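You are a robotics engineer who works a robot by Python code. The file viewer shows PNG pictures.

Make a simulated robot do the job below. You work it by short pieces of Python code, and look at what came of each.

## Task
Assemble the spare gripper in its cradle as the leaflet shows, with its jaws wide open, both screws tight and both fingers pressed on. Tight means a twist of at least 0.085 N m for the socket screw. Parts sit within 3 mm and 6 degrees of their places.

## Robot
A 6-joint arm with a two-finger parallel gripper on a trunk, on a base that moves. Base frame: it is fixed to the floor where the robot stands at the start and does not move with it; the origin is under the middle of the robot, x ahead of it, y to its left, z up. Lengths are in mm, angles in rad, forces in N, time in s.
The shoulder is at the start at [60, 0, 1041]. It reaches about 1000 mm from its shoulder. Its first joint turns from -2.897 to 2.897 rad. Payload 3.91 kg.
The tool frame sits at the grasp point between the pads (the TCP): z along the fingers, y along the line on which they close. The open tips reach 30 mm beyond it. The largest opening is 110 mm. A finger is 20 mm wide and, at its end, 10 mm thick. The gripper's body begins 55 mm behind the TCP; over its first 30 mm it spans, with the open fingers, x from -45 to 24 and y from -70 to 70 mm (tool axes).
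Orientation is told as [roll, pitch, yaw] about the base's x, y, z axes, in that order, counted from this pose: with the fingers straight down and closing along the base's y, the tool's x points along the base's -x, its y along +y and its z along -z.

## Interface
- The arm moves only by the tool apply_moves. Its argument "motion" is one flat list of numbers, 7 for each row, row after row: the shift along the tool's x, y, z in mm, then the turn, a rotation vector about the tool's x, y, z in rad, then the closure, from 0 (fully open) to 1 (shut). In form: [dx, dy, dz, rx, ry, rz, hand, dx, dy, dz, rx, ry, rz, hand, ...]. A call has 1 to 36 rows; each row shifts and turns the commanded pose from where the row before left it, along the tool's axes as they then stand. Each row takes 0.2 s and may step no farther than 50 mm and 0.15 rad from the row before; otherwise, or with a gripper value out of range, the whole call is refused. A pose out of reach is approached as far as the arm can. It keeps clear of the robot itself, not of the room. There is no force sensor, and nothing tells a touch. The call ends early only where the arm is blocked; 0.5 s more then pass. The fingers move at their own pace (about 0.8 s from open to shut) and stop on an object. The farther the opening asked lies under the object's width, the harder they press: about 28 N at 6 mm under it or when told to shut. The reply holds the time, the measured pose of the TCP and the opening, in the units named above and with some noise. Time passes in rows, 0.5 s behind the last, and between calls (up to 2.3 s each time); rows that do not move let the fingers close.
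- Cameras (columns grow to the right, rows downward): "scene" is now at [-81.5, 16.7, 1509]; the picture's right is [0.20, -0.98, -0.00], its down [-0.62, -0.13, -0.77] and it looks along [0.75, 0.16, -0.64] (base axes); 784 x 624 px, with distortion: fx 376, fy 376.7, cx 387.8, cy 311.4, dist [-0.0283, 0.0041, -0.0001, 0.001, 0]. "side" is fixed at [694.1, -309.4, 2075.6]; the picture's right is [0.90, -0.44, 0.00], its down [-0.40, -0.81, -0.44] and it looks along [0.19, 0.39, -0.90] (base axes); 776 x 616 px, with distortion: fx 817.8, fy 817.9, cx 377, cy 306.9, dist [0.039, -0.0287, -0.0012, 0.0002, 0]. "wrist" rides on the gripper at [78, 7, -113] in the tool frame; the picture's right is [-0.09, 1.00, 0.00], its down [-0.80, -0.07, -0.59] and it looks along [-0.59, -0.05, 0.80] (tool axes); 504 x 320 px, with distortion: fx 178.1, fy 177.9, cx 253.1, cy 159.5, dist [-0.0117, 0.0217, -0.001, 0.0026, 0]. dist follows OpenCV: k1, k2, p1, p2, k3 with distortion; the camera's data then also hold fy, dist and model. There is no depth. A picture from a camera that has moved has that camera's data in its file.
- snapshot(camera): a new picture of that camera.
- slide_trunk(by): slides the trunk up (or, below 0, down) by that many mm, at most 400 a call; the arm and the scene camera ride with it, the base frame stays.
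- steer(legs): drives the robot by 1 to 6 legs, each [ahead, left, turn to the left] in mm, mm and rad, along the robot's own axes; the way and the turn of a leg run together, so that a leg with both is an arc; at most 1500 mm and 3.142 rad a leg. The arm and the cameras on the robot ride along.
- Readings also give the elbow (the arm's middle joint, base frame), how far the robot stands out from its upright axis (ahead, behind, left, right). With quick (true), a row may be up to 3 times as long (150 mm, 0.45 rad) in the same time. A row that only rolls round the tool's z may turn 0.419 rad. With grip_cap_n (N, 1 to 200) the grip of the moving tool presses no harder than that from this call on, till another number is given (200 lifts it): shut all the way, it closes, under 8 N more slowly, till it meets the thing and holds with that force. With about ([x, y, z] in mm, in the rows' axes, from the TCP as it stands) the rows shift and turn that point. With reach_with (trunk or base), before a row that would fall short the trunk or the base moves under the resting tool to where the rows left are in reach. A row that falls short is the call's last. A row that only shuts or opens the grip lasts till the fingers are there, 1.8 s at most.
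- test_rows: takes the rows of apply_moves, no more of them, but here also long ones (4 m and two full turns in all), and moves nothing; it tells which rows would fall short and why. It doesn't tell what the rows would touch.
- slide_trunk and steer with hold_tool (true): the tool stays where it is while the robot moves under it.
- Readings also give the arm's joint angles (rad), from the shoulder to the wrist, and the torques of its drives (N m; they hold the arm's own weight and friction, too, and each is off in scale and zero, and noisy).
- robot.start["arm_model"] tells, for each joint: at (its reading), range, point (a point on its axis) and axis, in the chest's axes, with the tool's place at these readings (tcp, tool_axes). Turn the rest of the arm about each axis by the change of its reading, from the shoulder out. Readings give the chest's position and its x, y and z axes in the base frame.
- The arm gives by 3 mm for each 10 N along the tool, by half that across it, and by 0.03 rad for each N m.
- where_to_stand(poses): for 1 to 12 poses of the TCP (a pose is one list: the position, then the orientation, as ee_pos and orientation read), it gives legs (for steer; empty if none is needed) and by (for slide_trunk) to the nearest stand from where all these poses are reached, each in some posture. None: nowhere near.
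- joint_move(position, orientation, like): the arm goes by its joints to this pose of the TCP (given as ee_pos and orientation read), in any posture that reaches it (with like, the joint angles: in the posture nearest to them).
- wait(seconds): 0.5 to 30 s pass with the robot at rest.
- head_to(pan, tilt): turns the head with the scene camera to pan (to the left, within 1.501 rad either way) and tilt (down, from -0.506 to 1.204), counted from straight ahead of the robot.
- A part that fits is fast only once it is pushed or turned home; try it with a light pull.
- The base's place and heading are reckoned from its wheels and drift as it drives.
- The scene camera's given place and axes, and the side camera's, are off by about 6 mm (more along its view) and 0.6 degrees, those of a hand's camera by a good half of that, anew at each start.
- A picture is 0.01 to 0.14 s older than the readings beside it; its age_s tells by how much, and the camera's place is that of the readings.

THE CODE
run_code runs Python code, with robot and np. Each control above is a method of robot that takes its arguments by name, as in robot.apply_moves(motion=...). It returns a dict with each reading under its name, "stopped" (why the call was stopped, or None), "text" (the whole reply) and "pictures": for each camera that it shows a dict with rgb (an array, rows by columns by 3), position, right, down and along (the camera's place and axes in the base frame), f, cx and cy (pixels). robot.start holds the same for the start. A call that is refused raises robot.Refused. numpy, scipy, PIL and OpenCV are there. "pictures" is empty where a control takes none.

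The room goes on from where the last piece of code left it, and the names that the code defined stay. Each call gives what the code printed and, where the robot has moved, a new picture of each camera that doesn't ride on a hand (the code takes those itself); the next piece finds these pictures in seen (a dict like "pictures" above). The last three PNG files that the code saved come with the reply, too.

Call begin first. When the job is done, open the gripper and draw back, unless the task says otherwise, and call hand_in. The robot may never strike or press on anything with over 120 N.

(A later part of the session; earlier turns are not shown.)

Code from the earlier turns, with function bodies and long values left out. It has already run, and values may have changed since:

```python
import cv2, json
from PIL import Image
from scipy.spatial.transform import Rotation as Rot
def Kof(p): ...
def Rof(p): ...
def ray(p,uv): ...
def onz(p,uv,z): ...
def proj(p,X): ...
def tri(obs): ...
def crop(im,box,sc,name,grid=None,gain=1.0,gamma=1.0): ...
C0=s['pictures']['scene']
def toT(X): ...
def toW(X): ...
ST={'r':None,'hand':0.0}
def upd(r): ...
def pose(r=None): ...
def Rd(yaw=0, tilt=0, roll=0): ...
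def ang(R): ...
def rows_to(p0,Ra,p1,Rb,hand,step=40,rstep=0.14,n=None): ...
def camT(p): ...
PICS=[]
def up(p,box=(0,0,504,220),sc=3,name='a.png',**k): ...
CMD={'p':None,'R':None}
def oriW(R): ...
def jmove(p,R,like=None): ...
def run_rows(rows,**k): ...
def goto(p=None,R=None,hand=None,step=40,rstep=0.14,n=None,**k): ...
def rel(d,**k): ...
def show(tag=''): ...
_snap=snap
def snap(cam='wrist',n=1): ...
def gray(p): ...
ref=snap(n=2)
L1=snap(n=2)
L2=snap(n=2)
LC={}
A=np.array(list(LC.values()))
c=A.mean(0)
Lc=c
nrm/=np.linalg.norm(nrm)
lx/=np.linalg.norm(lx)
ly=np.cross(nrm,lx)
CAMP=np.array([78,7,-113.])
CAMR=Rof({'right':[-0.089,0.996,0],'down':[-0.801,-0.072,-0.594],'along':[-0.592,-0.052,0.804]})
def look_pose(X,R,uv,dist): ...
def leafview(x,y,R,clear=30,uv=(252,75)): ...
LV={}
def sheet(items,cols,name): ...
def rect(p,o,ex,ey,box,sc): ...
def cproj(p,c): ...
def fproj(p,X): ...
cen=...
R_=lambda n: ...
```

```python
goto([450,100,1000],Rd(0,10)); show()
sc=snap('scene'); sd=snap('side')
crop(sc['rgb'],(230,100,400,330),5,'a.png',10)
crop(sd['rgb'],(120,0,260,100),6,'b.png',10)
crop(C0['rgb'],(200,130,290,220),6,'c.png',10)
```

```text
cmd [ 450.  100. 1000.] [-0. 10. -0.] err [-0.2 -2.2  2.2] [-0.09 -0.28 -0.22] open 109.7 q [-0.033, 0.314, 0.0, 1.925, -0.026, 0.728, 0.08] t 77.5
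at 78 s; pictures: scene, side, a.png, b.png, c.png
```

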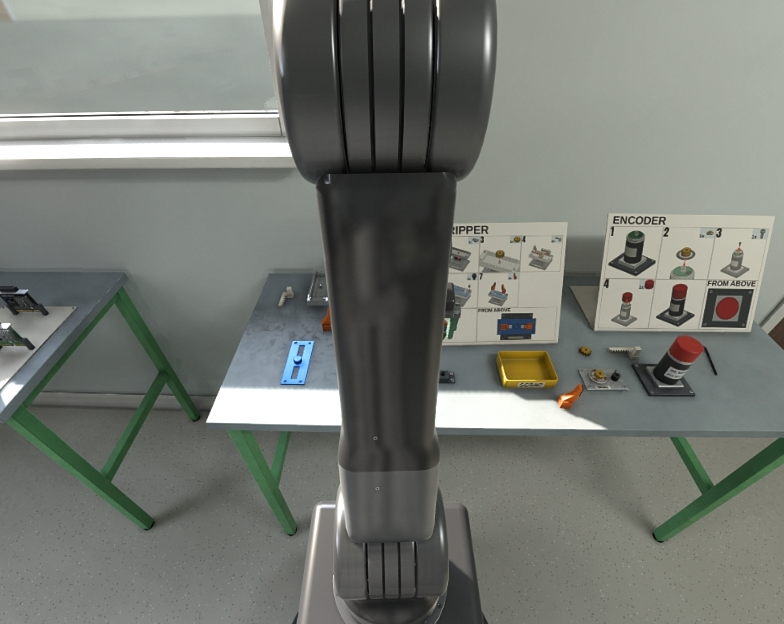

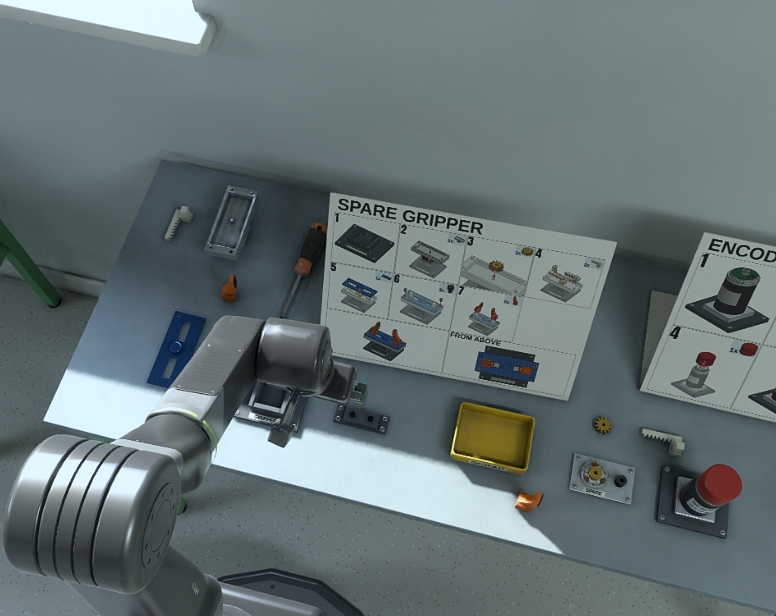

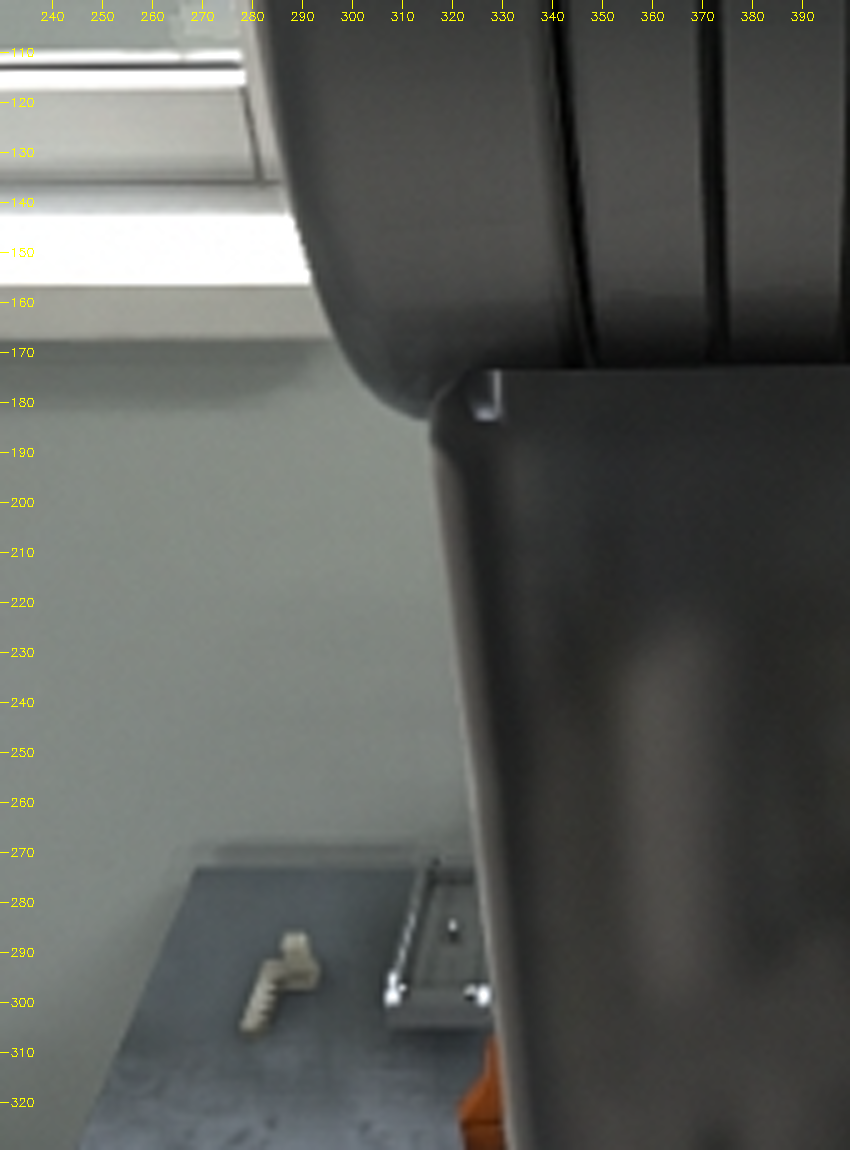

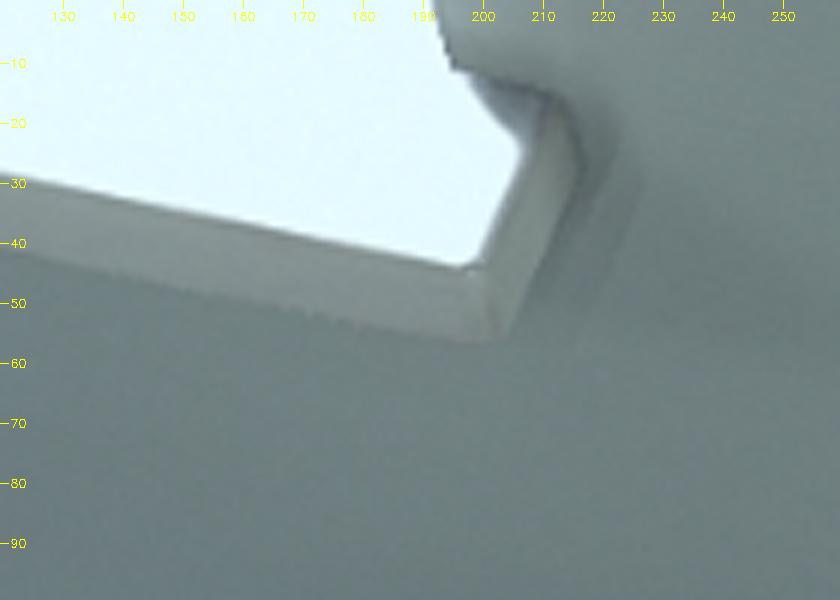

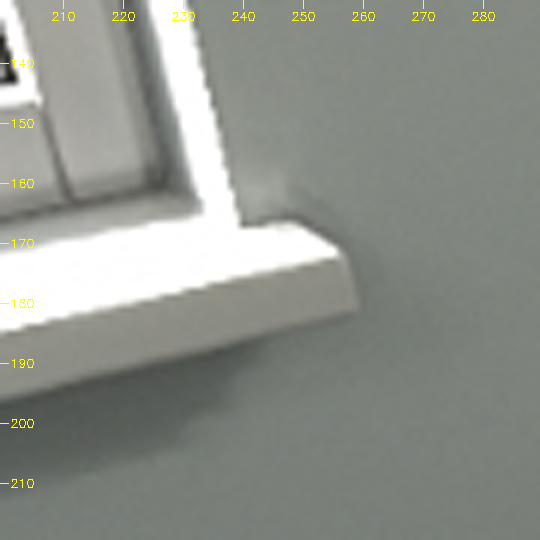

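```python
print('sill',tri([(camT(C0),(259.5,181.5)),(sd,(203,56.5))]))
def view(tag,p,R,n=3,**k):
    goto(p,R,**k); upd(robot.wait(seconds=0.5)); show(tag); w=snap(n=n); V[tag]=w; return w
V={}
view('c0',[400,140,900],Rd(0))
view('c1',[400,140,890],Rd(45))
view('c2',[380,140,890],Rd(90))
view('c3',[380,110,900],Rd(140))
goto(R=Rd(60));
view('c4',[420,140,890],Rd(-45))
view('c5',[440,130,890],Rd(-90))
view('c6',[420,100,900],Rd(-140))
goto(R=Rd(-60));
view('c7',[400,170,900],Rd(0,25))
sheet([crop(V['c%d'%i]['rgb'],(0,0,504,220),1.5,None) for i in range(8)],2,'a.png')
```

```text
sill (array([ 174.582,  501.573, 1132.896]), [array([-3. , -2.2]), array([3.4, 5.8])])
c0 cmd [400. 140. 900.] [-0. -0.  0.] err [-6.7 -2.8 -0.4] [-0.11 -0.06 -0.11] open 109.7 q [-0.152, 0.651, 0.0, 1.794, 0.0, 0.698, 0.183] t 79.2
c1 cmd [400. 140. 890.] [45. -0.  0.] err [-1.8  0.9 -1.4] [-0.04 -0.04  0.03] open 109.7 q [-0.14, 0.677, 0.0, 1.792, 0.0, 0.672, -0.618] t 82.0
c2 cmd [380. 140. 890.] [90. -0.  0.] err [-2.8 -1.3  0.1] [ 0.11 -0.23 -0.1 ] open 109.7 q [-0.19, 0.672, 0.0, 1.799, -0.009, 0.667, -1.34] t 84.1
c3 cmd [380. 110. 900.] [140.  -0.   0.] err [-1.5  1.  -1.5] [-0.2  -0.06  0.1 ] open 109.7 q [-0.204, 0.614, 0.0, 1.873, 0.0, 0.658, -2.213] t 86.6
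c4 cmd [420. 140. 890.] [-45.  -0.   0.] err [-2.8  1.1 -0.6] [-0.04 -0.28  0.19] open 109.7 q [-0.093, 0.677, 0.0, 1.792, -0.003, 0.674, 0.908] t 92.9
c5 cmd [440. 130. 890.] [-90.  -0.  -0.] err [-0.5  0.3  0.6] [-0.17  0.06 -0.24] open 109.7 q [-0.044, 0.661, 0.0, 1.817, 0.002, 0.667, 1.646] t 95.0
c6 cmd [420. 100. 900.] [-140.   -0.    0.] err [-0.6 -1.5 -1.1] [ 0.04  0.04 -0.15] open 109.7 q [-0.103, 0.597, 0.0, 1.911, 0.002, 0.634, 2.576] t 97.3
c7 cmd [400. 170. 900.] [ 0. 25. -0.] err [ 0.1 -7.5 -1.6] [-2.95  1.68 -7.15] open 109.7 q [-0.054, 0.635, 0.0, 2.108, -1.244, 0.058, 1.447] t 102.3
at 102 s; pictures: scene, side, a.png
```

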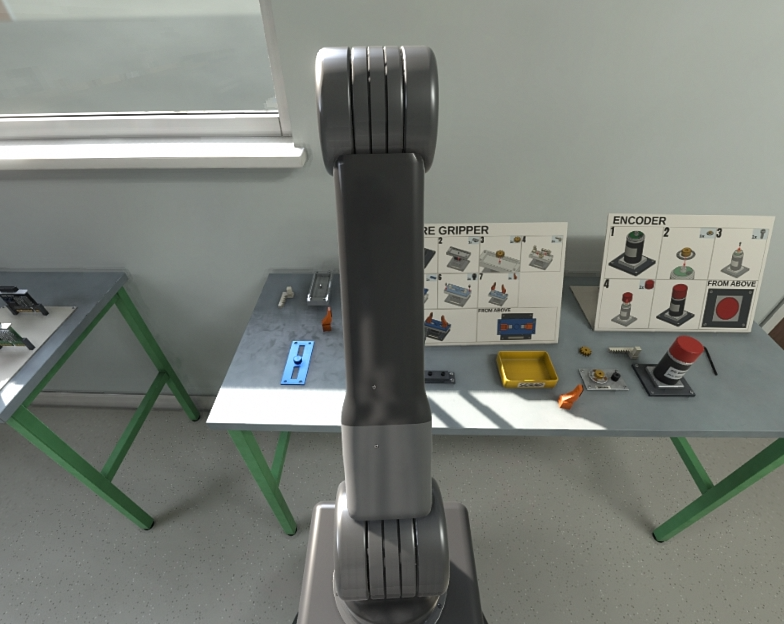

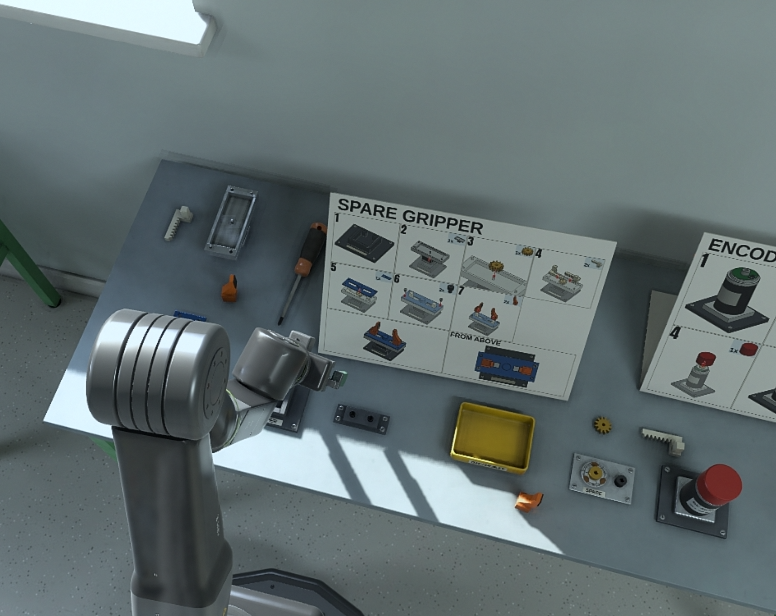

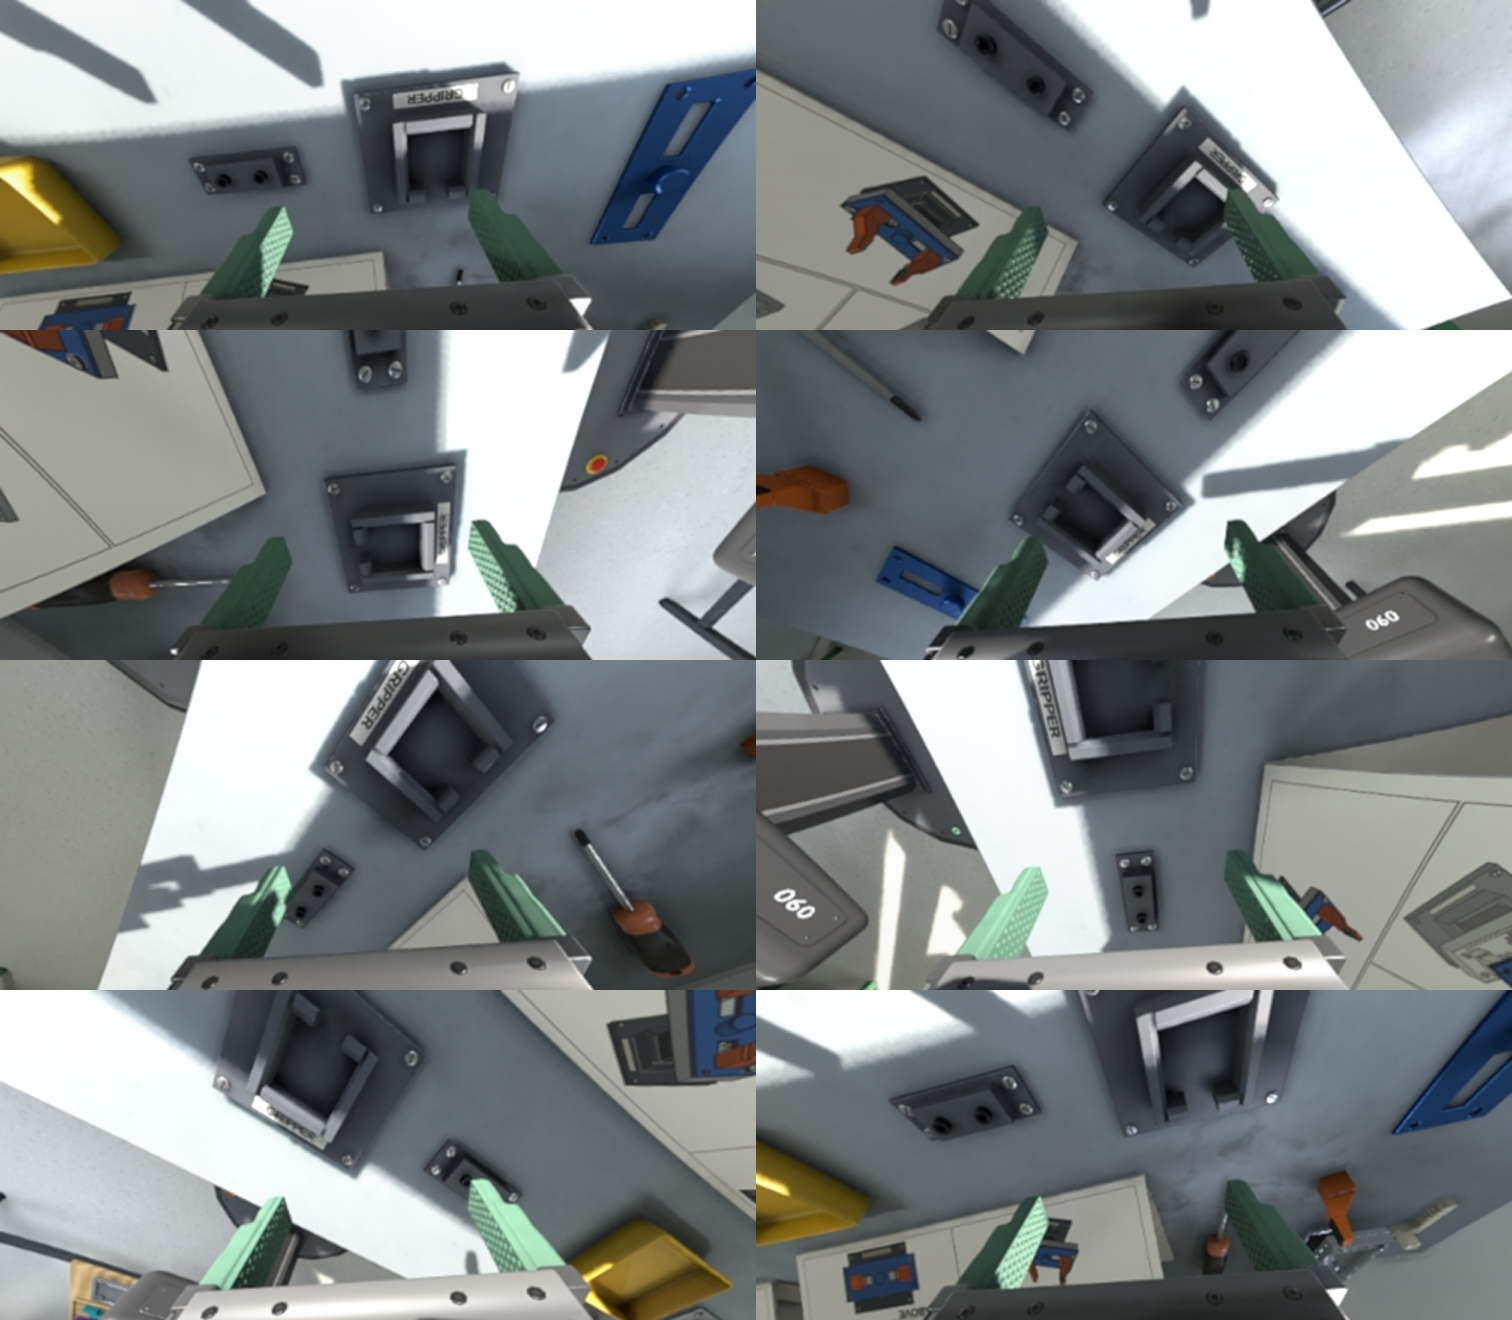

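```python
print(ST['r']['text'])
CMD['p'],CMD['R']=pose()
jmove([350,130,960],Rd(0),like=[-0.2,0.5,0,1.8,0,0.8,0.2]); show()
view('l0',[200,200,900],Rd(0))
view('l1',[170,190,890],Rd(60))
view('l2',[190,310,930],Rd(0))
view('l3',[190,400,920],Rd(0))
view('l4',[190,400,920],Rd(70))
view('l5',[150,400,910],Rd(-70))
sheet([crop(V['l%d'%i]['rgb'],(0,0,504,220),1.5,None) for i in range(6)],2,'a.png')
```

```text
clock: 102.3
ee_pos: [799.1, 174.6, 898.4]
orientation: [0.028, -0.383, 0.724]
opening: 109.7
joint angles: [-0.054, 0.635, 0.0, 2.108, -1.244, 0.058, 1.447]
joint torques: [0.43, -18.22, 0.41, -3.56, 0.0, 0.0, -0.18]
elbow: [638.6, 10.9, 1418.5]
trunk travel left (down, up): [-456.0, 84.0]
robot x, y, heading: [474.8, -212.1, 0.888]
stands out: [533.0, 280.0, 280.0, 280.0]
chest position: [476.0, -208.3, 1040.9]
chest axes: [[0.6304, 0.7762, -0.0009], [-0.7762, 0.6304, 0.0], [0.0005, 0.0007, 1.0]]
head pan, tilt: [0.002, 0.752]
 cmd [350. 130. 960.] [-0. -0.  0.] err [-0.3 -0.2  0.9] [ 0.    0.06 -0.11] open 109.7 q [-0.262, 0.517, 0.0, 1.772, 0.0, 0.852, 0.291] t 104.6
l0 cmd [200. 200. 900.] [-0. -0.  0.] err [-3.2  0.2 -0.3] [ 0.    0.11 -0.11] open 109.7 q [-0.501, 0.803, 0.0, 1.468, 0.002, 0.869, 0.531] t 107.2
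l1 cmd [170. 190. 890.] [60. -0.  0.] err [ 0.2 -0.8  0.1] [-0.04 -0.18 -0.24] open 109.7 q [-0.557, 0.822, 0.0, 1.464, -0.002, 0.855, -0.457] t 109.9
l2 cmd [190. 310. 930.] [-0. -0.  0.] err [ 0.5 -2.2  1.2] [-0.11 -0.    0.11] open 109.7 q [-0.422, 0.937, 0.0, 1.072, 0.002, 1.133, 0.449] t 112.5
l3 cmd [190. 400. 920.] [ 0. -0.  0.] err [-0.3 -0.1  2.6] [-0.11 -0.    0.06] open 109.7 q [-0.368, 1.143, 0.0, 0.67, 0.002, 1.326, 0.393] t 114.0
l4 cmd [190. 400. 920.] [70. -0.  0.] err [0.8 1.6 1.2] [-0.01 -0.36  0.07] open 109.7 q [-0.368, 1.147, 0.0, 0.668, -0.005, 1.326, -0.826] t 116.6
l5 cmd [150. 400. 910.] [-70.  -0.   0.] err [ 1.9  0.5 -0.9] [-0.25 -0.15  0.1 ] open 109.7 q [-0.417, 1.197, 0.0, 0.595, 0.0, 1.351, 1.667] t 121.1
at 121 s; pictures: scene, side, a.png
```

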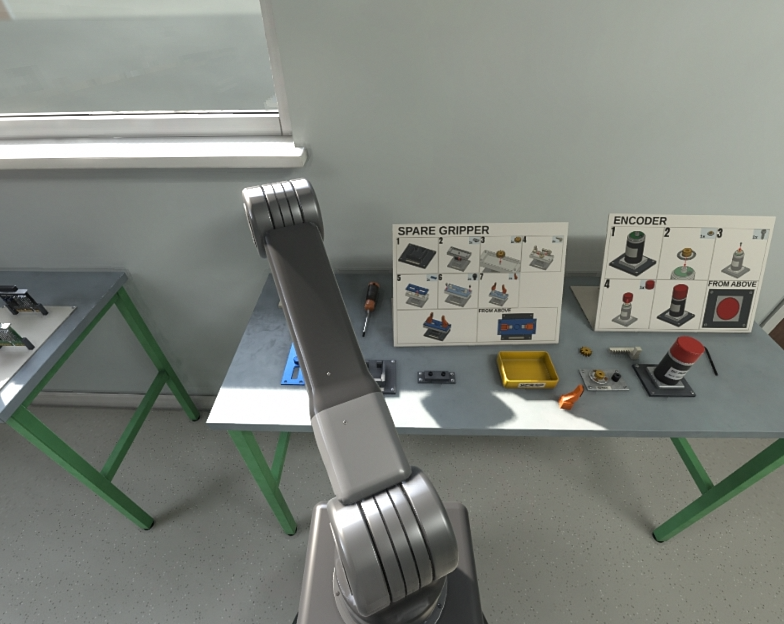

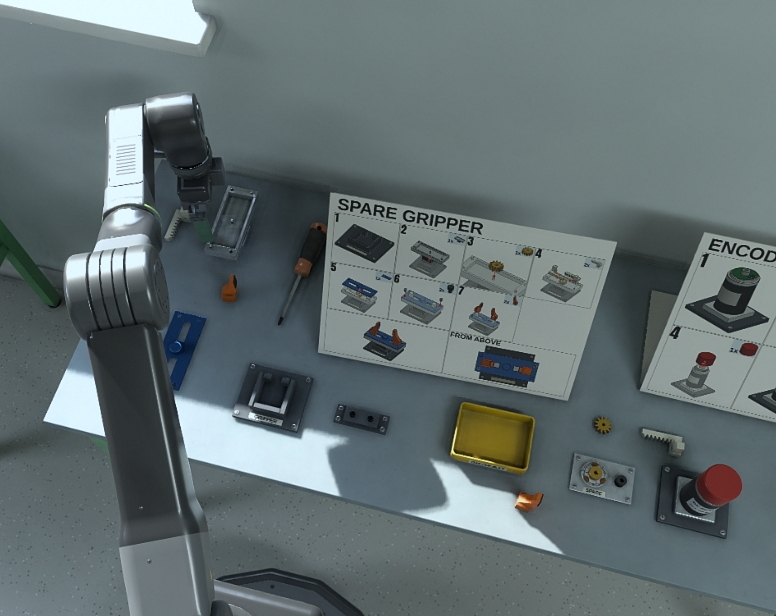

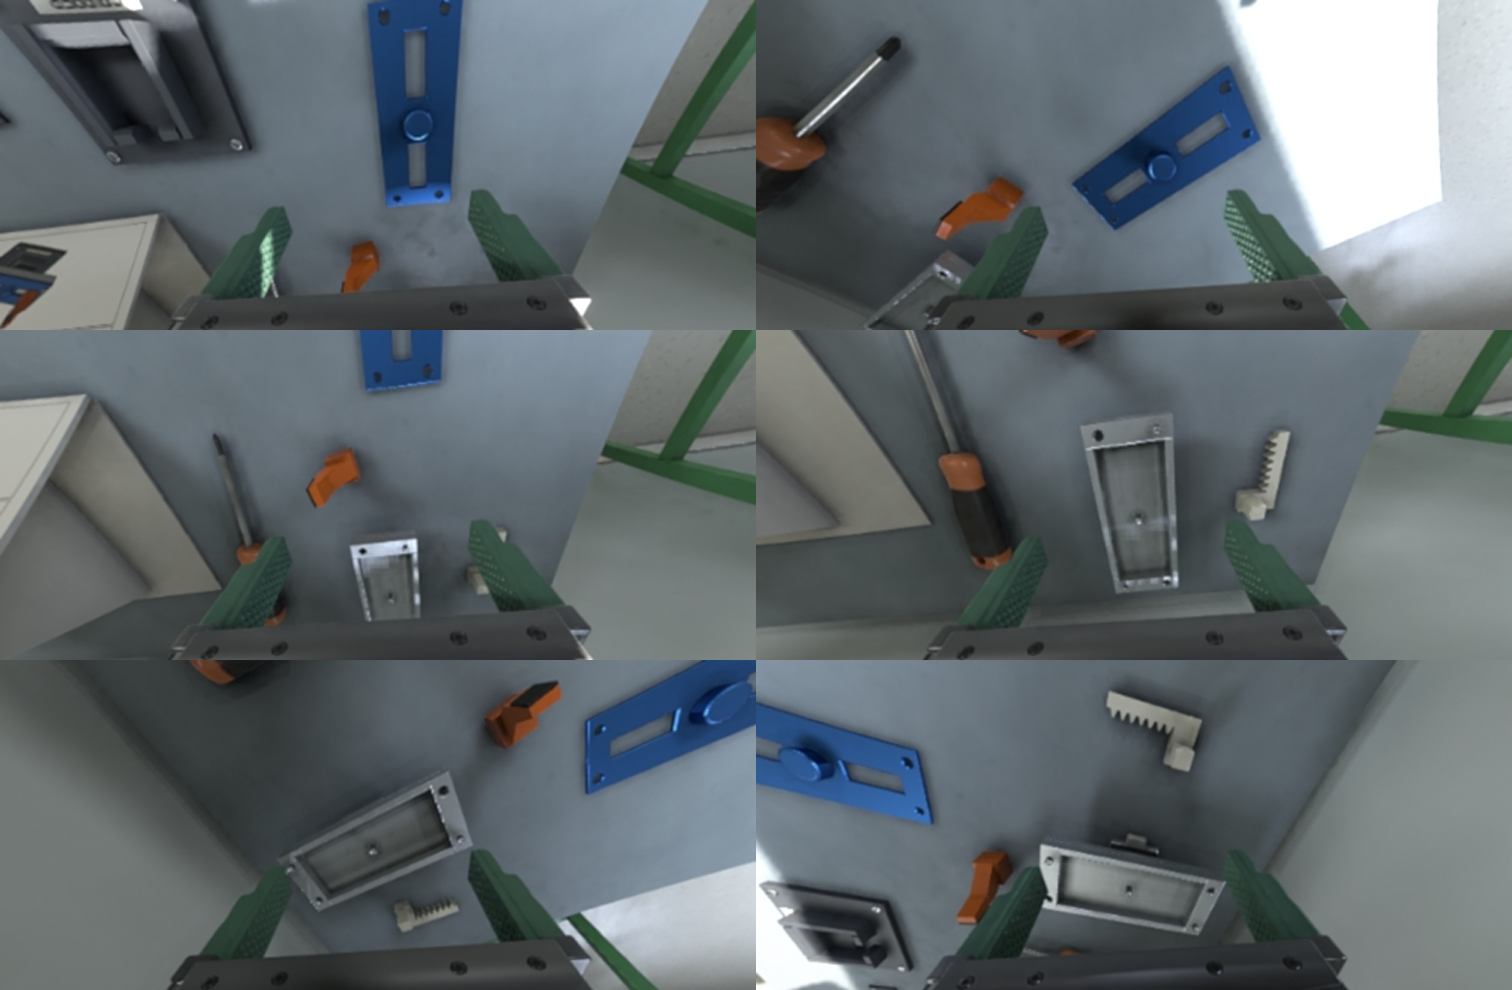

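```python
from scipy.optimize import least_squares
from scipy.sparse import lil_matrix
from scipy import ndimage as ndi
ms=[];mr=[]
for w in PICS:
    if w['cam']=='wrist':
        p,R=w['pose']; ms.append(R.T@(w['position']-p)); mr.append(R.T@Rof(w))
MP0=np.median(ms,0);MR0=Rot.from_matrix(mr).mean().as_matrix();print(MP0,np.std(ms,0),MR0.T)
GM=np.zeros((320,504),np.uint8)
for poly in ([(191,136),(197,155),(175,201),(131,200),(160,155),(170,153),(180,136)],[(311,125),(323,125),(335,141),(345,141),(379,184),(332,190),(310,147)],[(122,195),(380,180),(397,198),(398,228),(421,250),(466,320),(47,320),(84,262),(101,235),(111,210)]):
    cv2.fillPoly(GM,[np.array(poly,np.int32)],1)
GM=cv2.dilate(GM,np.ones((5,5),np.uint8))
def setcam(w,p,R): w['position']=np.array(p);w['right'],w['down'],w['along']=R.T.copy()
for w in PICS:
    if w['cam']=='wrist' and 'tool0' not in w:
        Rc=Rof(w);Rt=Rc@MR0.T;w['tool0']=(w['position']-Rt@MP0,Rt)
def patch(w,X,ex,ey,h,res):
    a=np.arange(-h,h+1)*res;G=X+a[None,:,None]*ex+a[:,None,None]*ey
    c=(G.reshape(-1,3)-w['position'])@Rof(w)
    if c[:,2].min()<20 or np.abs(c[:,0]/c[:,2]).max()>1.6: return None,None
    uv=cproj(w,c).reshape(len(a),len(a),2).astype(np.float32)
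    if 'g' not in w: w['g']=np.log(gray(w)+15)
    ok=cv2.remap(1-GM,uv[...,0],uv[...,1],cv2.INTER_NEAREST,borderValue=0)
    return cv2.remap(w['g'],uv[...,0],uv[...,1],cv2.INTER_CUBIC,borderMode=cv2.BORDER_REPLICATE),ok
def qual(w,X,n):
    c=(X-w['position'])@Rof(w);d=w['position']-X;cs=d@n/np.linalg.norm(d)
    return (cs**.5/c[2] if c[2]>20 and cs>0.35 else 0)
def match(views,F,srch,res=0.5,thr=0.85):
    obs=[]
    for j,f in enumerate(F):
        X,ex,ey,hs=f['X'],f['ex'],f['ey'],f['h'];n=np.cross(ex,ey);h=int(hs/res);S=int(srch/res)
        cand=[]
        for i,w in enumerate(views):
            q=qual(w,X,n)
            if q<1/480 : continue
            pt,ok=patch(w,X,ex,ey,h,res)
            if pt is None or not ok.all(): continue
            cand.append((q,i,pt))
        if len(cand)<3: continue
        cand.sort(key=lambda t:-t[0])
        k=[t for t in cand if t[1]==f.get('ref',-1)];k=k[0] if k else cand[len(cand)//4]
        T=k[2];o=[]
        for q,i,_ in cand:
            big,ok=patch(views[i],X,ex,ey,h+S,res)
            if big is None: continue
            m=cv2.matchTemplate(big,T,cv2.TM_CCOEFF_NORMED);y,x=np.unravel_index(m.argmax(),m.shape)
            if m.max()<thr or min(x,y)==0 or max(x,y)==2*S or not ok[y:y+2*h+1,x:x+2*h+1].all(): continue
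            dx=(m[y,x-1]-m[y,x+1])/(2*(m[y,x-1]+m[y,x+1]-2*m[y,x]));dy=(m[y-1,x]-m[y+1,x])/(2*(m[y-1,x]+m[y+1,x]-2*m[y,x]))
            o.append((i,j,*fproj(views[i],X+ex*(x+dx-S)*res+ey*(y+dy-S)*res)[0]))
        if len(o)>=3: obs+=o
    return np.array(obs)
views=[L1,L2]+list(LV.values())+[V[k] for k in V]+[PICS[0],PICS[1],PICS[2],PICS[3],ref]
F=[]
for n,w in LV.items():
    box=(cen[n][0]-55,cen[n][1]-50,cen[n][0]+55,cen[n][1]+40)
    if n in '89': box=(cen[n][0]-100,cen[n][1]-45,cen[n][0]+100,cen[n][1]+40)
    im=cv2.cvtColor(rect(w,Lc,lx,ly,box,2),cv2.COLOR_RGB2GRAY)
    for x,y in cv2.goodFeaturesToTrack(im,14,0.05,22,blockSize=9)[:,0]:
        F.append(dict(X=Lc+lx*(box[0]+x/2)+ly*(box[3]-y/2),ex=lx,ey=ly,h=12))
NL=len(F)
ex,ey=np.eye(3)[:2]
iref=[i for i,w in enumerate(views) if w is ref][0]
for uv,z in [((246.5,59.5),790),((363,45),790),((255,142),790),((342,135.5),790),((115,110),788),((125,125.5),788),((186,103),788),((191,119.5),788),((290,56),788),((302,54),788)]:
    F.append(dict(X=onz(ref,uv,z),ex=ex,ey=ey,h=7,ref=iref))
obs=match(views,F,10); print(len(F),len(obs),np.bincount(obs[:,0].astype(int)))
print([f['X'] for f in F[NL:]],np.bincount(obs[:,1].astype(int))[NL:])
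```

```text
[  78.376    6.355 -112.007] [1.031 0.779 0.778] [[-0.087  0.996  0.002]
 [-0.802 -0.069 -0.594]
 [-0.591 -0.053  0.805]]
135 739 [ 87 101  25  41  54  41  65  73  44  33  48  24  15   0   0   5   2   1  13   1   0   0   0   0   0   0  13   6  27  20]
[array([401.6  ,  94.328, 790.   ]), array([295.452,  92.645, 790.   ]), array([400.628, 185.755, 790.   ]), array([294.102, 185.791, 790.   ]), array([554.95 , 131.656, 788.   ]), array([553.694, 150.815, 788.   ]), array([472.618, 130.576, 788.   ]), array([472.783, 150.054, 788.   ]), array([360.285,  95.339, 788.   ]), array([349.109,  94.71 , 788.   ])] [ 0  4  5  3  5  3 10  7  7  7]
at 121 s; pictures: none, as the robot has not moved
```

```python
def BA(views,F,obs,he0=np.zeros(6),sp=1.0,sr=0.0025,su=0.25,verbose=True):
    nv=len(views);nf=len(F);vi=obs[:,0].astype(int);fi=obs[:,1].astype(int)
    P0=np.array([w['tool0'][0] for w in views]);Rt0=np.array([w['tool0'][1] for w in views]);X0=np.array([f['X'] for f in F])
    def cams(x):
        d=x[6:6+6*nv].reshape(nv,6);Rt=Rot.from_rotvec(d[:,3:]/200).as_matrix()@Rt0;p=P0+d[:,:3]
        return p+Rt@(MP0+x[:3]),Rt@(MR0@Rot.from_rotvec(x[3:6]/200).as_matrix()),d
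    def res(x):
        cp,cR,d=cams(x);dX=x[6+6*nv:].reshape(nf,3);X=X0+dX
        c=np.einsum('ni,nij->nj',X[fi]-cp[vi],cR[vi]);e=(cproj(views[0],c)-obs[:,2:])/su
        n=np.linalg.norm(e,axis=1,keepdims=True)+1e-9;e=e*np.sqrt(4*np.log1p(n*n/4))/n
        return np.concatenate([e.ravel(),(d/np.array([sp]*3+[sr*200]*3)).ravel(),x[:3]/4,x[3:6]/200/0.008,dX.ravel()/50])
    x=np.zeros(6+6*nv+3*nf);x[:6]=he0
    for i,w in enumerate(views): x[6+6*i:12+6*i]=w.get('d',np.zeros(6))
    m=len(res(x));Sp=lil_matrix((m,len(x)),dtype=int)
    for k in range(len(obs)):
        for cidx in list(range(6))+list(range(6+6*vi[k],12+6*vi[k]))+list(range(6+6*nv+3*fi[k],9+6*nv+3*fi[k])): Sp[2*k,cidx]=1;Sp[2*k+1,cidx]=1
    b=2*len(obs)
    for k in range(6*nv): Sp[b+k,6+k]=1
    for k in range(6): Sp[b+6*nv+k,k]=1
    for k in range(3*nf): Sp[b+6*nv+6+k,6+6*nv+k]=1
    from scipy.optimize._numdiff import approx_derivative,group_columns
    Sp=Sp.tocsr();grp=group_columns(Sp);lam=1e-3;r=res(x)
    for it in range(60):
        J=approx_derivative(res,x,method='2-point',abs_step=1e-4,sparsity=(Sp,grp));H=(J.T@J).toarray();g=J.T@r
        while True:
            dx=-np.linalg.solve(H+lam*np.diag(np.diag(H)),g);r2=res(x+dx)
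            if r2@r2<=r@r or lam>1e4: break
            lam*=5
        dc=r@r-r2@r2;x+=dx;r=r2;lam/=5
        if dc<0.01: break
    cp,cR,d=cams(x);X=X0+x[6+6*nv:].reshape(nf,3)
    for i,w in enumerate(views): setcam(w,cp[i],cR[i]);w['d']=d[i].copy()
    for j,f in enumerate(F): f['X']=X[j]
    e=np.linalg.norm(cproj(views[0],np.einsum('ni,nij->nj',X[fi]-cp[vi],cR[vi]))-obs[:,2:],axis=1)
    C=np.linalg.inv(H)
    if verbose: print('it',it,'he',x[:3],np.degrees(x[3:6]/200),'sd',np.sqrt(np.diag(C)[:3]),np.degrees(np.sqrt(np.diag(C)[3:6])/200),'px',np.percentile(e,[50,80,95]),'d rms',d[:,:3].std(0),np.degrees(d[:,3:].std(0)/200))
    return x[:6]
he=BA(views,F,obs,su=0.6)
for srch in (8,4,3):
    obs=match(views,F,srch); print(len(obs)); he=BA(views,F,obs,he)
print(np.bincount(obs[:,0].astype(int)));print(np.array([f['X'] for f in F[NL:]]),np.bincount(obs[:,1].astype(int))[NL:])
for w in views: print(w['id'],w['d'][:3].round(1),np.degrees(w['d'][3:]/200).round(2))
```

```text
it 20 he [ 3.488  1.141 -0.766] [0.112 0.003 0.248] sd [0.821 0.905 0.989] [0.127 0.108 0.103] px [0.079 0.149 0.277] d rms [0.433 0.446 0.564] [0.023 0.021 0.034]
780
it 51 he [ 4.184  2.197 -0.521] [0.196 0.009 0.271] sd [0.432 0.42  0.781] [0.085 0.076 0.076] px [0.07  0.14  0.247] d rms [0.487 0.466 0.701] [0.038 0.045 0.07 ]
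786
it 8 he [ 4.184  2.216 -0.6  ] [0.176 0.019 0.271] sd [0.427 0.415 0.778] [0.084 0.076 0.076] px [0.068 0.138 0.254] d rms [0.502 0.452 0.67 ] [0.038 0.045 0.053]
786
it 5 he [ 4.284  2.176 -0.616] [0.183 0.014 0.28 ] sd [0.425 0.415 0.778] [0.084 0.076 0.076] px [0.066 0.139 0.253] d rms [0.477 0.449 0.677] [0.038 0.043 0.066]
[ 91 103  26  41  54  40  65  73  44  40  51  23  18   3   3   6   5   4  14   7   0   0   0   0   1   0  19   8  27  20]
[[401.6    94.328 790.   ]
 [302.663  86.637 808.43 ]
 [398.444 170.765 807.889]
 [287.173 179.003 801.068]
 [537.771 121.745 805.744]
 [535.33  137.983 807.388]
 [463.872 120.98  804.903]
 [463.643 138.303 805.097]
 [361.304  88.681 808.14 ]
 [351.241  88.273 807.922]] [ 0  5  4  8  5  5 11 11  7  6]
29 [-0.2 -0.3 -0.4] [-0.06  0.07  0.01]
30 [-0.5 -0.3  0.1] [-0.02 -0.02  0.07]
31 [ 0.7 -0.4 -0.4] [0.02 0.04 0.01]
32 [ 0.2  0.9 -0.6] [ 0.06 -0.02  0.07]
33 [-0.   0.2 -1.8] [-0.01 -0.07 -0.08]
34 [-0.5  0.4 -0.8] [-0.   -0.07  0.05]
35 [ 0.2 -0.6  1.3] [ 0.04  0.06 -0.03]
36 [ 0.4 -0.2  0.1] [ 0.07 -0.   -0.  ]
37 [-0.6  0.6  1.8] [ 0.   -0.01 -0.02]
38 [ 1.1  0.5 -0. ] [-0.12  0.03  0.04]
39 [-0.4 -0.3  0.3] [-0.    0.02 -0.07]
42 [0.3 0.5 0.3] [0.01 0.03 0.03]
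43 [-0.8 -0.4  0.4] [-0.02  0.04  0.03]
44 [ 0.  -0.7  0.2] [-0.02  0.01 -0.03]
45 [ 0.5 -0.1  0.6] [ 0.   -0.04 -0.22]
46 [-0.6 -0.2  0.6] [-0.    0.05  0.13]
47 [-0.6  0.3 -0.1] [ 0.01  0.01 -0.02]
48 [-0.  -0.2 -0.2] [ 0.05 -0.01 -0.11]
49 [-0.7 -0.8 -1.3] [ 0.   -0.1   0.01]
50 [0.5 0.6 0.1] [ 0.05  0.06 -0.01]
51 [0. 0. 0.] [0. 0. 0.]
52 [0. 0. 0.] [0. 0. 0.]
53 [0. 0. 0.] [0. 0. 0.]
54 [0. 0. 0.] [0. 0. 0.]
55 [-0.  -0.7  0.6] [-0.08 -0.03 -0.04]
0 [0. 0. 0.] [0. 0. 0.]
1 [ 0.2 -0.4  0.5] [-0.    0.01  0.1 ]
2 [-0.5  0.3 -0.8] [ 0.01 -0.1   0.1 ]
3 [ 0.9  0.6 -0.1] [ 0.05 -0.01 -0.06]
4 [ 0.4  0.6 -0.5] [-0.01 -0.03  0.01]
at 121 s; pictures: none, as the robot has not moved
```

```python
MP=MP0+he[:3];MR=MR0@Rot.from_rotvec(he[3:]/200).as_matrix();print(MP,MR.T)
def fixcam(w):
    Rc=Rof(w);Rt=Rc@MR0.T;w['tool0']=(w['position']-Rt@MP0,Rt)
    p,R=w['tool0'];setcam(w,p+R@MP,R@MR)
for w in PICS:
    if w['cam']=='wrist' and 'd' not in w: p,R=w['tool0'];setcam(w,p+R@MP,R@MR)
def snap(cam='wrist',n=1):
    q=_snap(cam,n); q['cmd']=(CMD['p'].copy(),CMD['R'].copy())
    if cam=='wrist': fixcam(q)
    return q
TC=dict(V['c0']);setcam(TC,MP,MR)
def tcam(w):
    q=dict(w);setcam(q,MP,MR);return q
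def overlay(w,box,sc,segs=(),pts=(),name='a.png',gain=1,gamma=1,grid=10,col=(255,0,0)):
    c=crop(w['rgb'],box,sc,None,grid,gain,gamma).copy();x0,y0=max(int(box[0]),0),max(int(box[1]),0)
    f=lambda X:((fproj(w,X)-[x0,y0]+.5)*sc-.5)
    for sg in segs:
        sg=np.array(sg,float)
        if len(sg)==2: sg=np.linspace(sg[0],sg[1],8)
        cv2.polylines(c,[(f(sg)*16).round().astype(np.int32)],False,col,1,cv2.LINE_AA,4)
    for X in pts:
        cv2.circle(c,tuple((f(np.array(X,float))[0]*16).round().astype(int).tolist()),40,(0,255,255),1,cv2.LINE_AA,4)
    if name: Image.fromarray(c).save(name)
    return c
def fingsegs(op):
    S=[]
    for sg in(-1,1):
        y=sg*op/2;y2=y+sg*10
        S+=[[(10,y,30),(-10,y,30)],[(10,y,30),(10,y,-40)],[(-10,y,30),(-10,y,-40)],[(10,y,30),(10,y2,30)],[(10,y2,30),(10,y2,0)]]
    return S
w=tcam(V['c5']);a=overlay(w,(140,110,220,200),8,fingsegs(109.7),name=None);b=overlay(w,(295,110,375,200),8,fingsegs(109.7),name=None);sheet([a,b],2,'a.png')
```

```text
[  82.659    8.532 -112.623] [[-0.091  0.996 -0.002]
 [-0.803 -0.074 -0.591]
 [-0.589 -0.052  0.807]]
at 121 s; pictures: a.png
```

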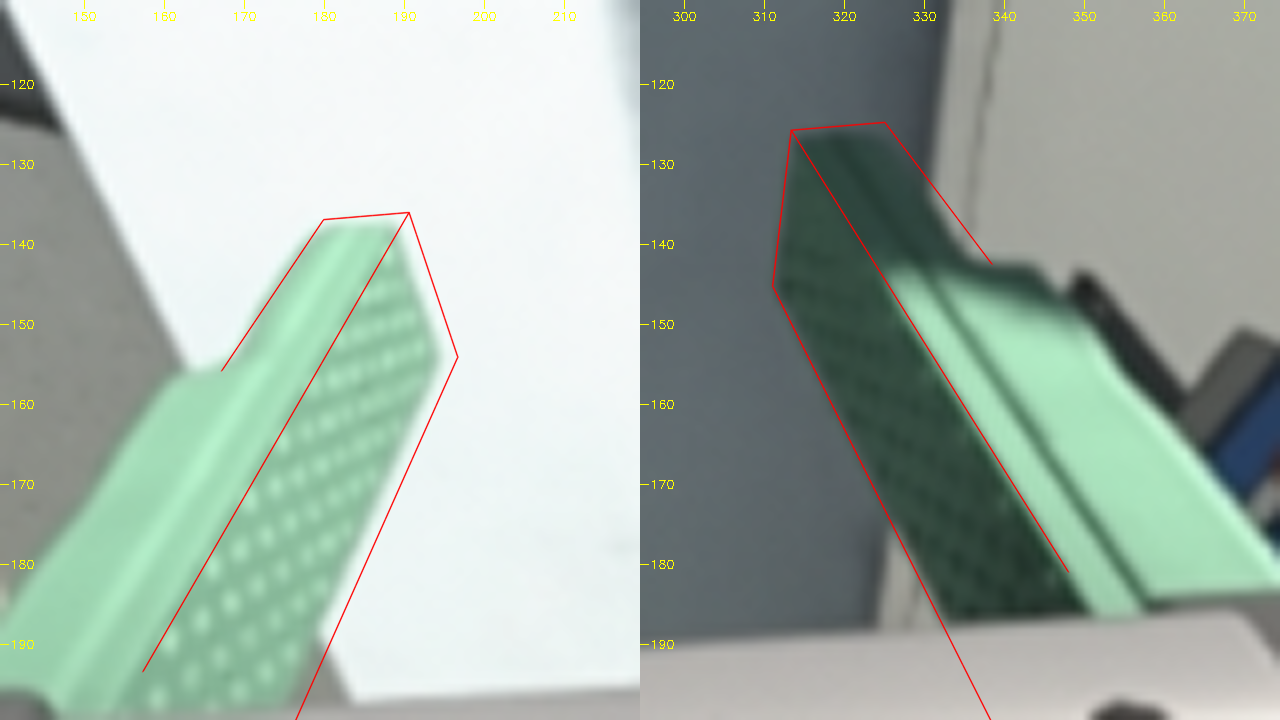

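```python
def edge_meas(w,A,B,srch=2.5,mask=GM,ming=2.0):
    # A: 3D points, B: 3D points a little farther along the edge
    a=fproj(w,A);b=fproj(w,B);t=b-a;t/=np.linalg.norm(t,axis=1,keepdims=True)+1e-9;n=np.stack([-t[:,1],t[:,0]],1)
    s=np.arange(-srch-1,srch+1.01,0.25)
    if 'f32' not in w: w['f32']=w['rgb'].astype(np.float32)
    pr=0
    for k in(-1,0,1):
        q=(a[:,None]+k*t[:,None]+s[None,:,None]*n[:,None]).astype(np.float32)
        pr=pr+cv2.remap(w['f32'],q[...,0],q[...,1],cv2.INTER_CUBIC,borderMode=cv2.BORDER_REPLICATE)/3
    g=np.linalg.norm(ndi.gaussian_filter1d(pr,1.6,axis=1,order=1),axis=2)*4/1.73
    g=g[:,3:-3];s2=s[3:-3]
    pk=(g[:,1:-1]>g[:,:-2])&(g[:,1:-1]>=g[:,2:])
    sco=np.where(pk,g[:,1:-1]*np.exp(-.5*(s2[1:-1]/(srch*.8))**2),0);i=sco.argmax(1)+1;r=np.arange(len(a))
    den=g[r,i-1]+g[r,i+1]-2*g[r,i];off=s2[i]+0.25*np.where(den<0,(g[r,i-1]-g[r,i+1])/(2*np.minimum(den,-1e-9)),0)
    H,W=w['rgb'].shape[:2]
    ok=(sco.max(1)>0)&(g[r,i]>ming)&(a[:,0]>3)&(a[:,0]<W-4)&(a[:,1]>3)&(a[:,1]<H-4)&(((A-w['position'])@w['along'])>20)
    cc=(A-w['position'])@Rof(w);ok&=np.abs(cc[:,0]/cc[:,2])<1.55
    if mask is not None and w['cam']=='wrist':
        ok&=mask[np.clip(a[:,1].round().astype(int),0,H-1),np.clip(a[:,0].round().astype(int),0,W-1)]==0
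    return a+n*off[:,None],n,ok,g[r,i]
def samp(segs,ns):
    A=[];B=[]
    for sg,n in zip(segs,ns):
        sg=np.array(sg,float)
        if len(sg)==2:
            t=np.linspace(.1,.9,n)[:,None];A.append(sg[0]+t*(sg[1]-sg[0]));B.append(sg[0]+(t+.01)*(sg[1]-sg[0]))
        else: A.append((sg[:-1]+sg[1:])/2);B.append(A[-1]+.05*(sg[1:]-sg[:-1]))
    return np.concatenate(A),np.concatenate(B)
def efit(model,x0,views,sig,srch=(3,2,1.5),mask=GM,sp=2.0,verbose=True,su=0.3,ming=2.0):
    # model(x,w)->list of segments ; sig: prior sd (0 = fixed)
    x0=np.array(x0,float);x=x0.copy();sig=np.array(sig,float);fr=sig>0
    for sr in srch:
        M=[]
        for w in views:
            sg=model(x,w);ns=[int(np.clip(np.linalg.norm(np.diff(fproj(w,np.array(s_,float)[[0,-1]]),axis=0))/sp,2,40)) for s_ in sg]
            A,B=samp(sg,ns);m,n,ok,g=edge_meas(w,A,B,sr,w.get('mask',mask),ming);M.append((w,ns,m[ok],n[ok],ok))
        def res(y,raw=False):
            xx=x.copy();xx[fr]=y;E=np.concatenate([((fproj(w,samp(model(xx,w),ns)[0][ok])-m)*n).sum(1) for w,ns,m,n,ok in M if ok.any()])
            if raw: return E
            e=E/su;return np.concatenate([np.sign(e)*np.sqrt(2*np.log1p(e*e/2))*.5,(y-x0[fr])/sig[fr]])
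        o=least_squares(res,x[fr],x_scale=np.minimum(sig[fr],1),max_nfev=25);x[fr]=o.x
    E=res(o.x,True);sd=np.zeros(len(x));sd[fr]=np.sqrt(np.diag(np.linalg.inv(o.jac.T@o.jac)))
    if verbose: print('fit',x.round(2),'sd',sd.round(2),'n',len(E),'med',np.median(np.abs(E)).round(2))
    return x
goto([170,330,960],Rd(0)); goto([150,60,950],Rd(0))
FC=[]
for h in (0,0.3,0.6,0.8,0.9,1.0):
    goto(hand=h); upd(robot.wait(seconds=1)); w=snap(n=3); FC.append(w); print(h,w['open'])
goto(hand=0)
sheet([overlay(tcam(w),(170,110,340,200),4,fingsegs(w['open']),name=None) for w in FC],2,'a.png')
```

```text
0 109.7
0.3 77.1
0.6 43.7
0.8 22.4
0.9 10.8
1.0 0.0
at 137 s; pictures: scene, side, a.png
```

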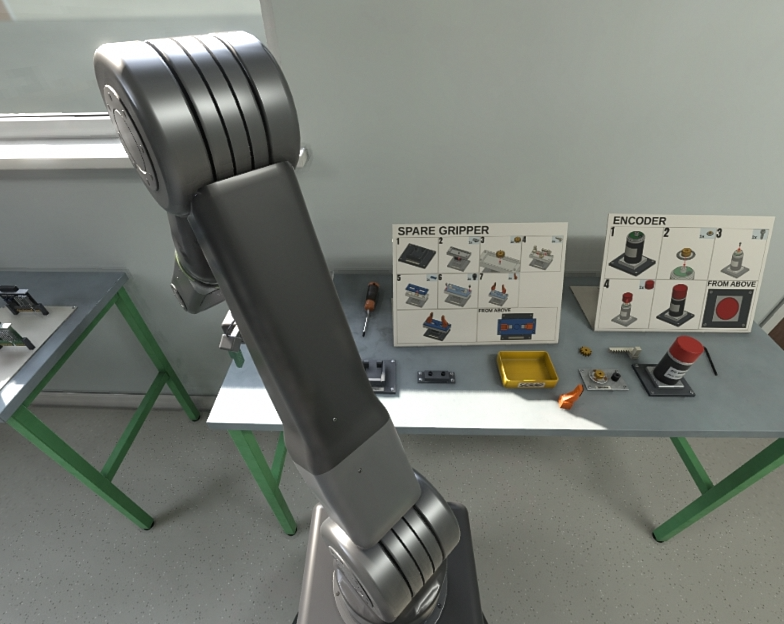

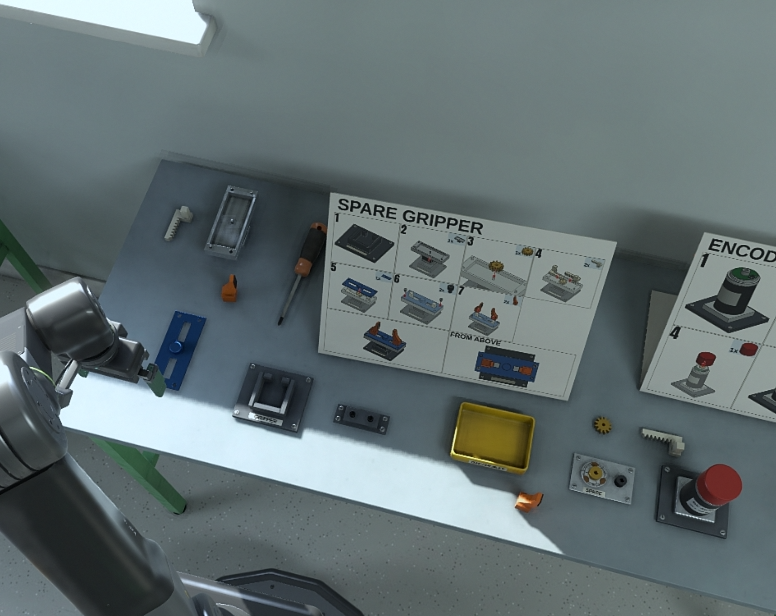

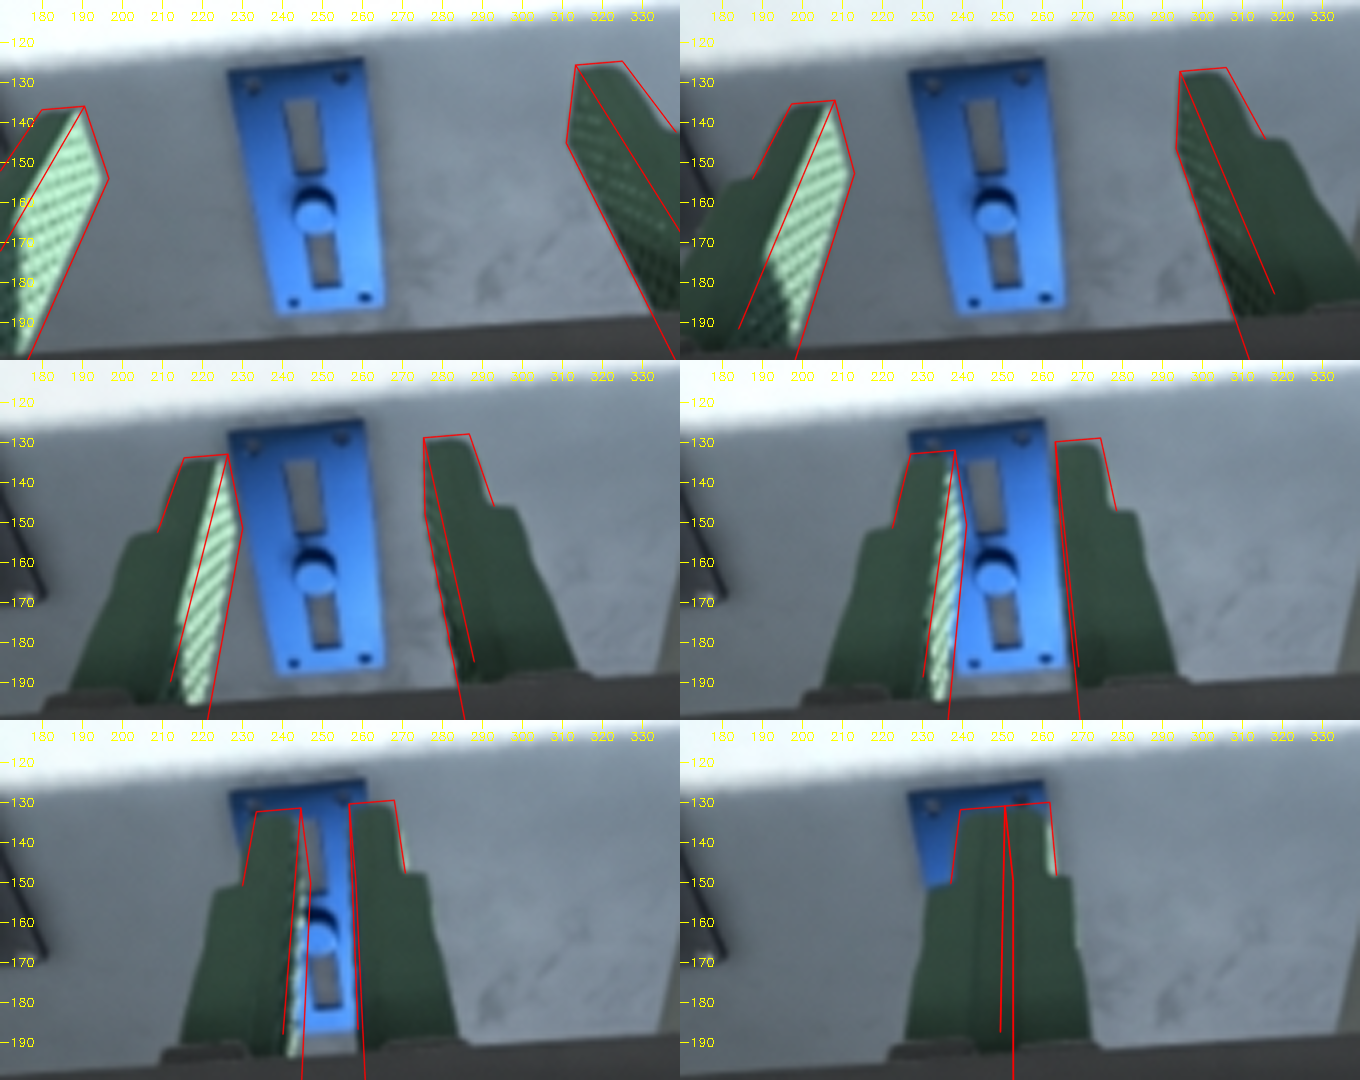

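```python
def fm(x,w):
    S=[];d=np.array(x[:3])
    for sg in(-1,1):
        y=sg*(w['open']/2+x[3]);y2=y+sg*9
        S+=[np.array(a,float)+d for a in ([(10,y,30),(10,y2,30)],)]
        if w['open']>40: S+=[np.array(a,float)+d for a in ([(10,y,30),(-10,y,30)],[(-10,y,30),(-10,y,-10)])]
    return S
xf=efit(fm,[0,0,0,0],[tcam(w) for w in FC[:5]],[3,3,3,1],mask=None)
goto([450,60,1020],Rd(0))
view('r0',[790,90,960],Rd(0))
view('r1',[870,170,980],Rd(0))
view('r2',[900,190,1000],Rd(-60))
sheet([crop(V['r%d'%i]['rgb'],(0,0,504,200),2.5,None,20) for i in range(3)],1,'a.png')
```

```text
fit [-0.14 -0.71 -1.1   0.68] sd [0.32 0.06 0.58 0.15] n 188 med 0.17
r0 cmd [790.  90. 960.] [-0. -0.  0.] err [-0.3 -0.6  1.9] [-0.06  0.06 -0.11] open 110.0 q [0.712, 0.723, 0.0, 1.393, 0.0, 1.026, -0.682] t 143.0
r1 cmd [870. 170. 980.] [-0. -0.  0.] err [-2.5 -1.3  0.7] [-0.06  0.11 -0.06] open 110.0 q [0.728, 0.922, 0.0, 0.951, 0.0, 1.271, -0.698] t 144.6
r2 cmd [ 900.  190. 1000.] [-60.  -0.   0.] err [ 1.3 -0.6 -1.5] [-0.22  0.27  0.24] open 110.0 q [0.745, 0.995, 0.0, 0.749, 0.0, 1.4, 0.326] t 147.0
at 147 s; pictures: scene, side, a.png
```

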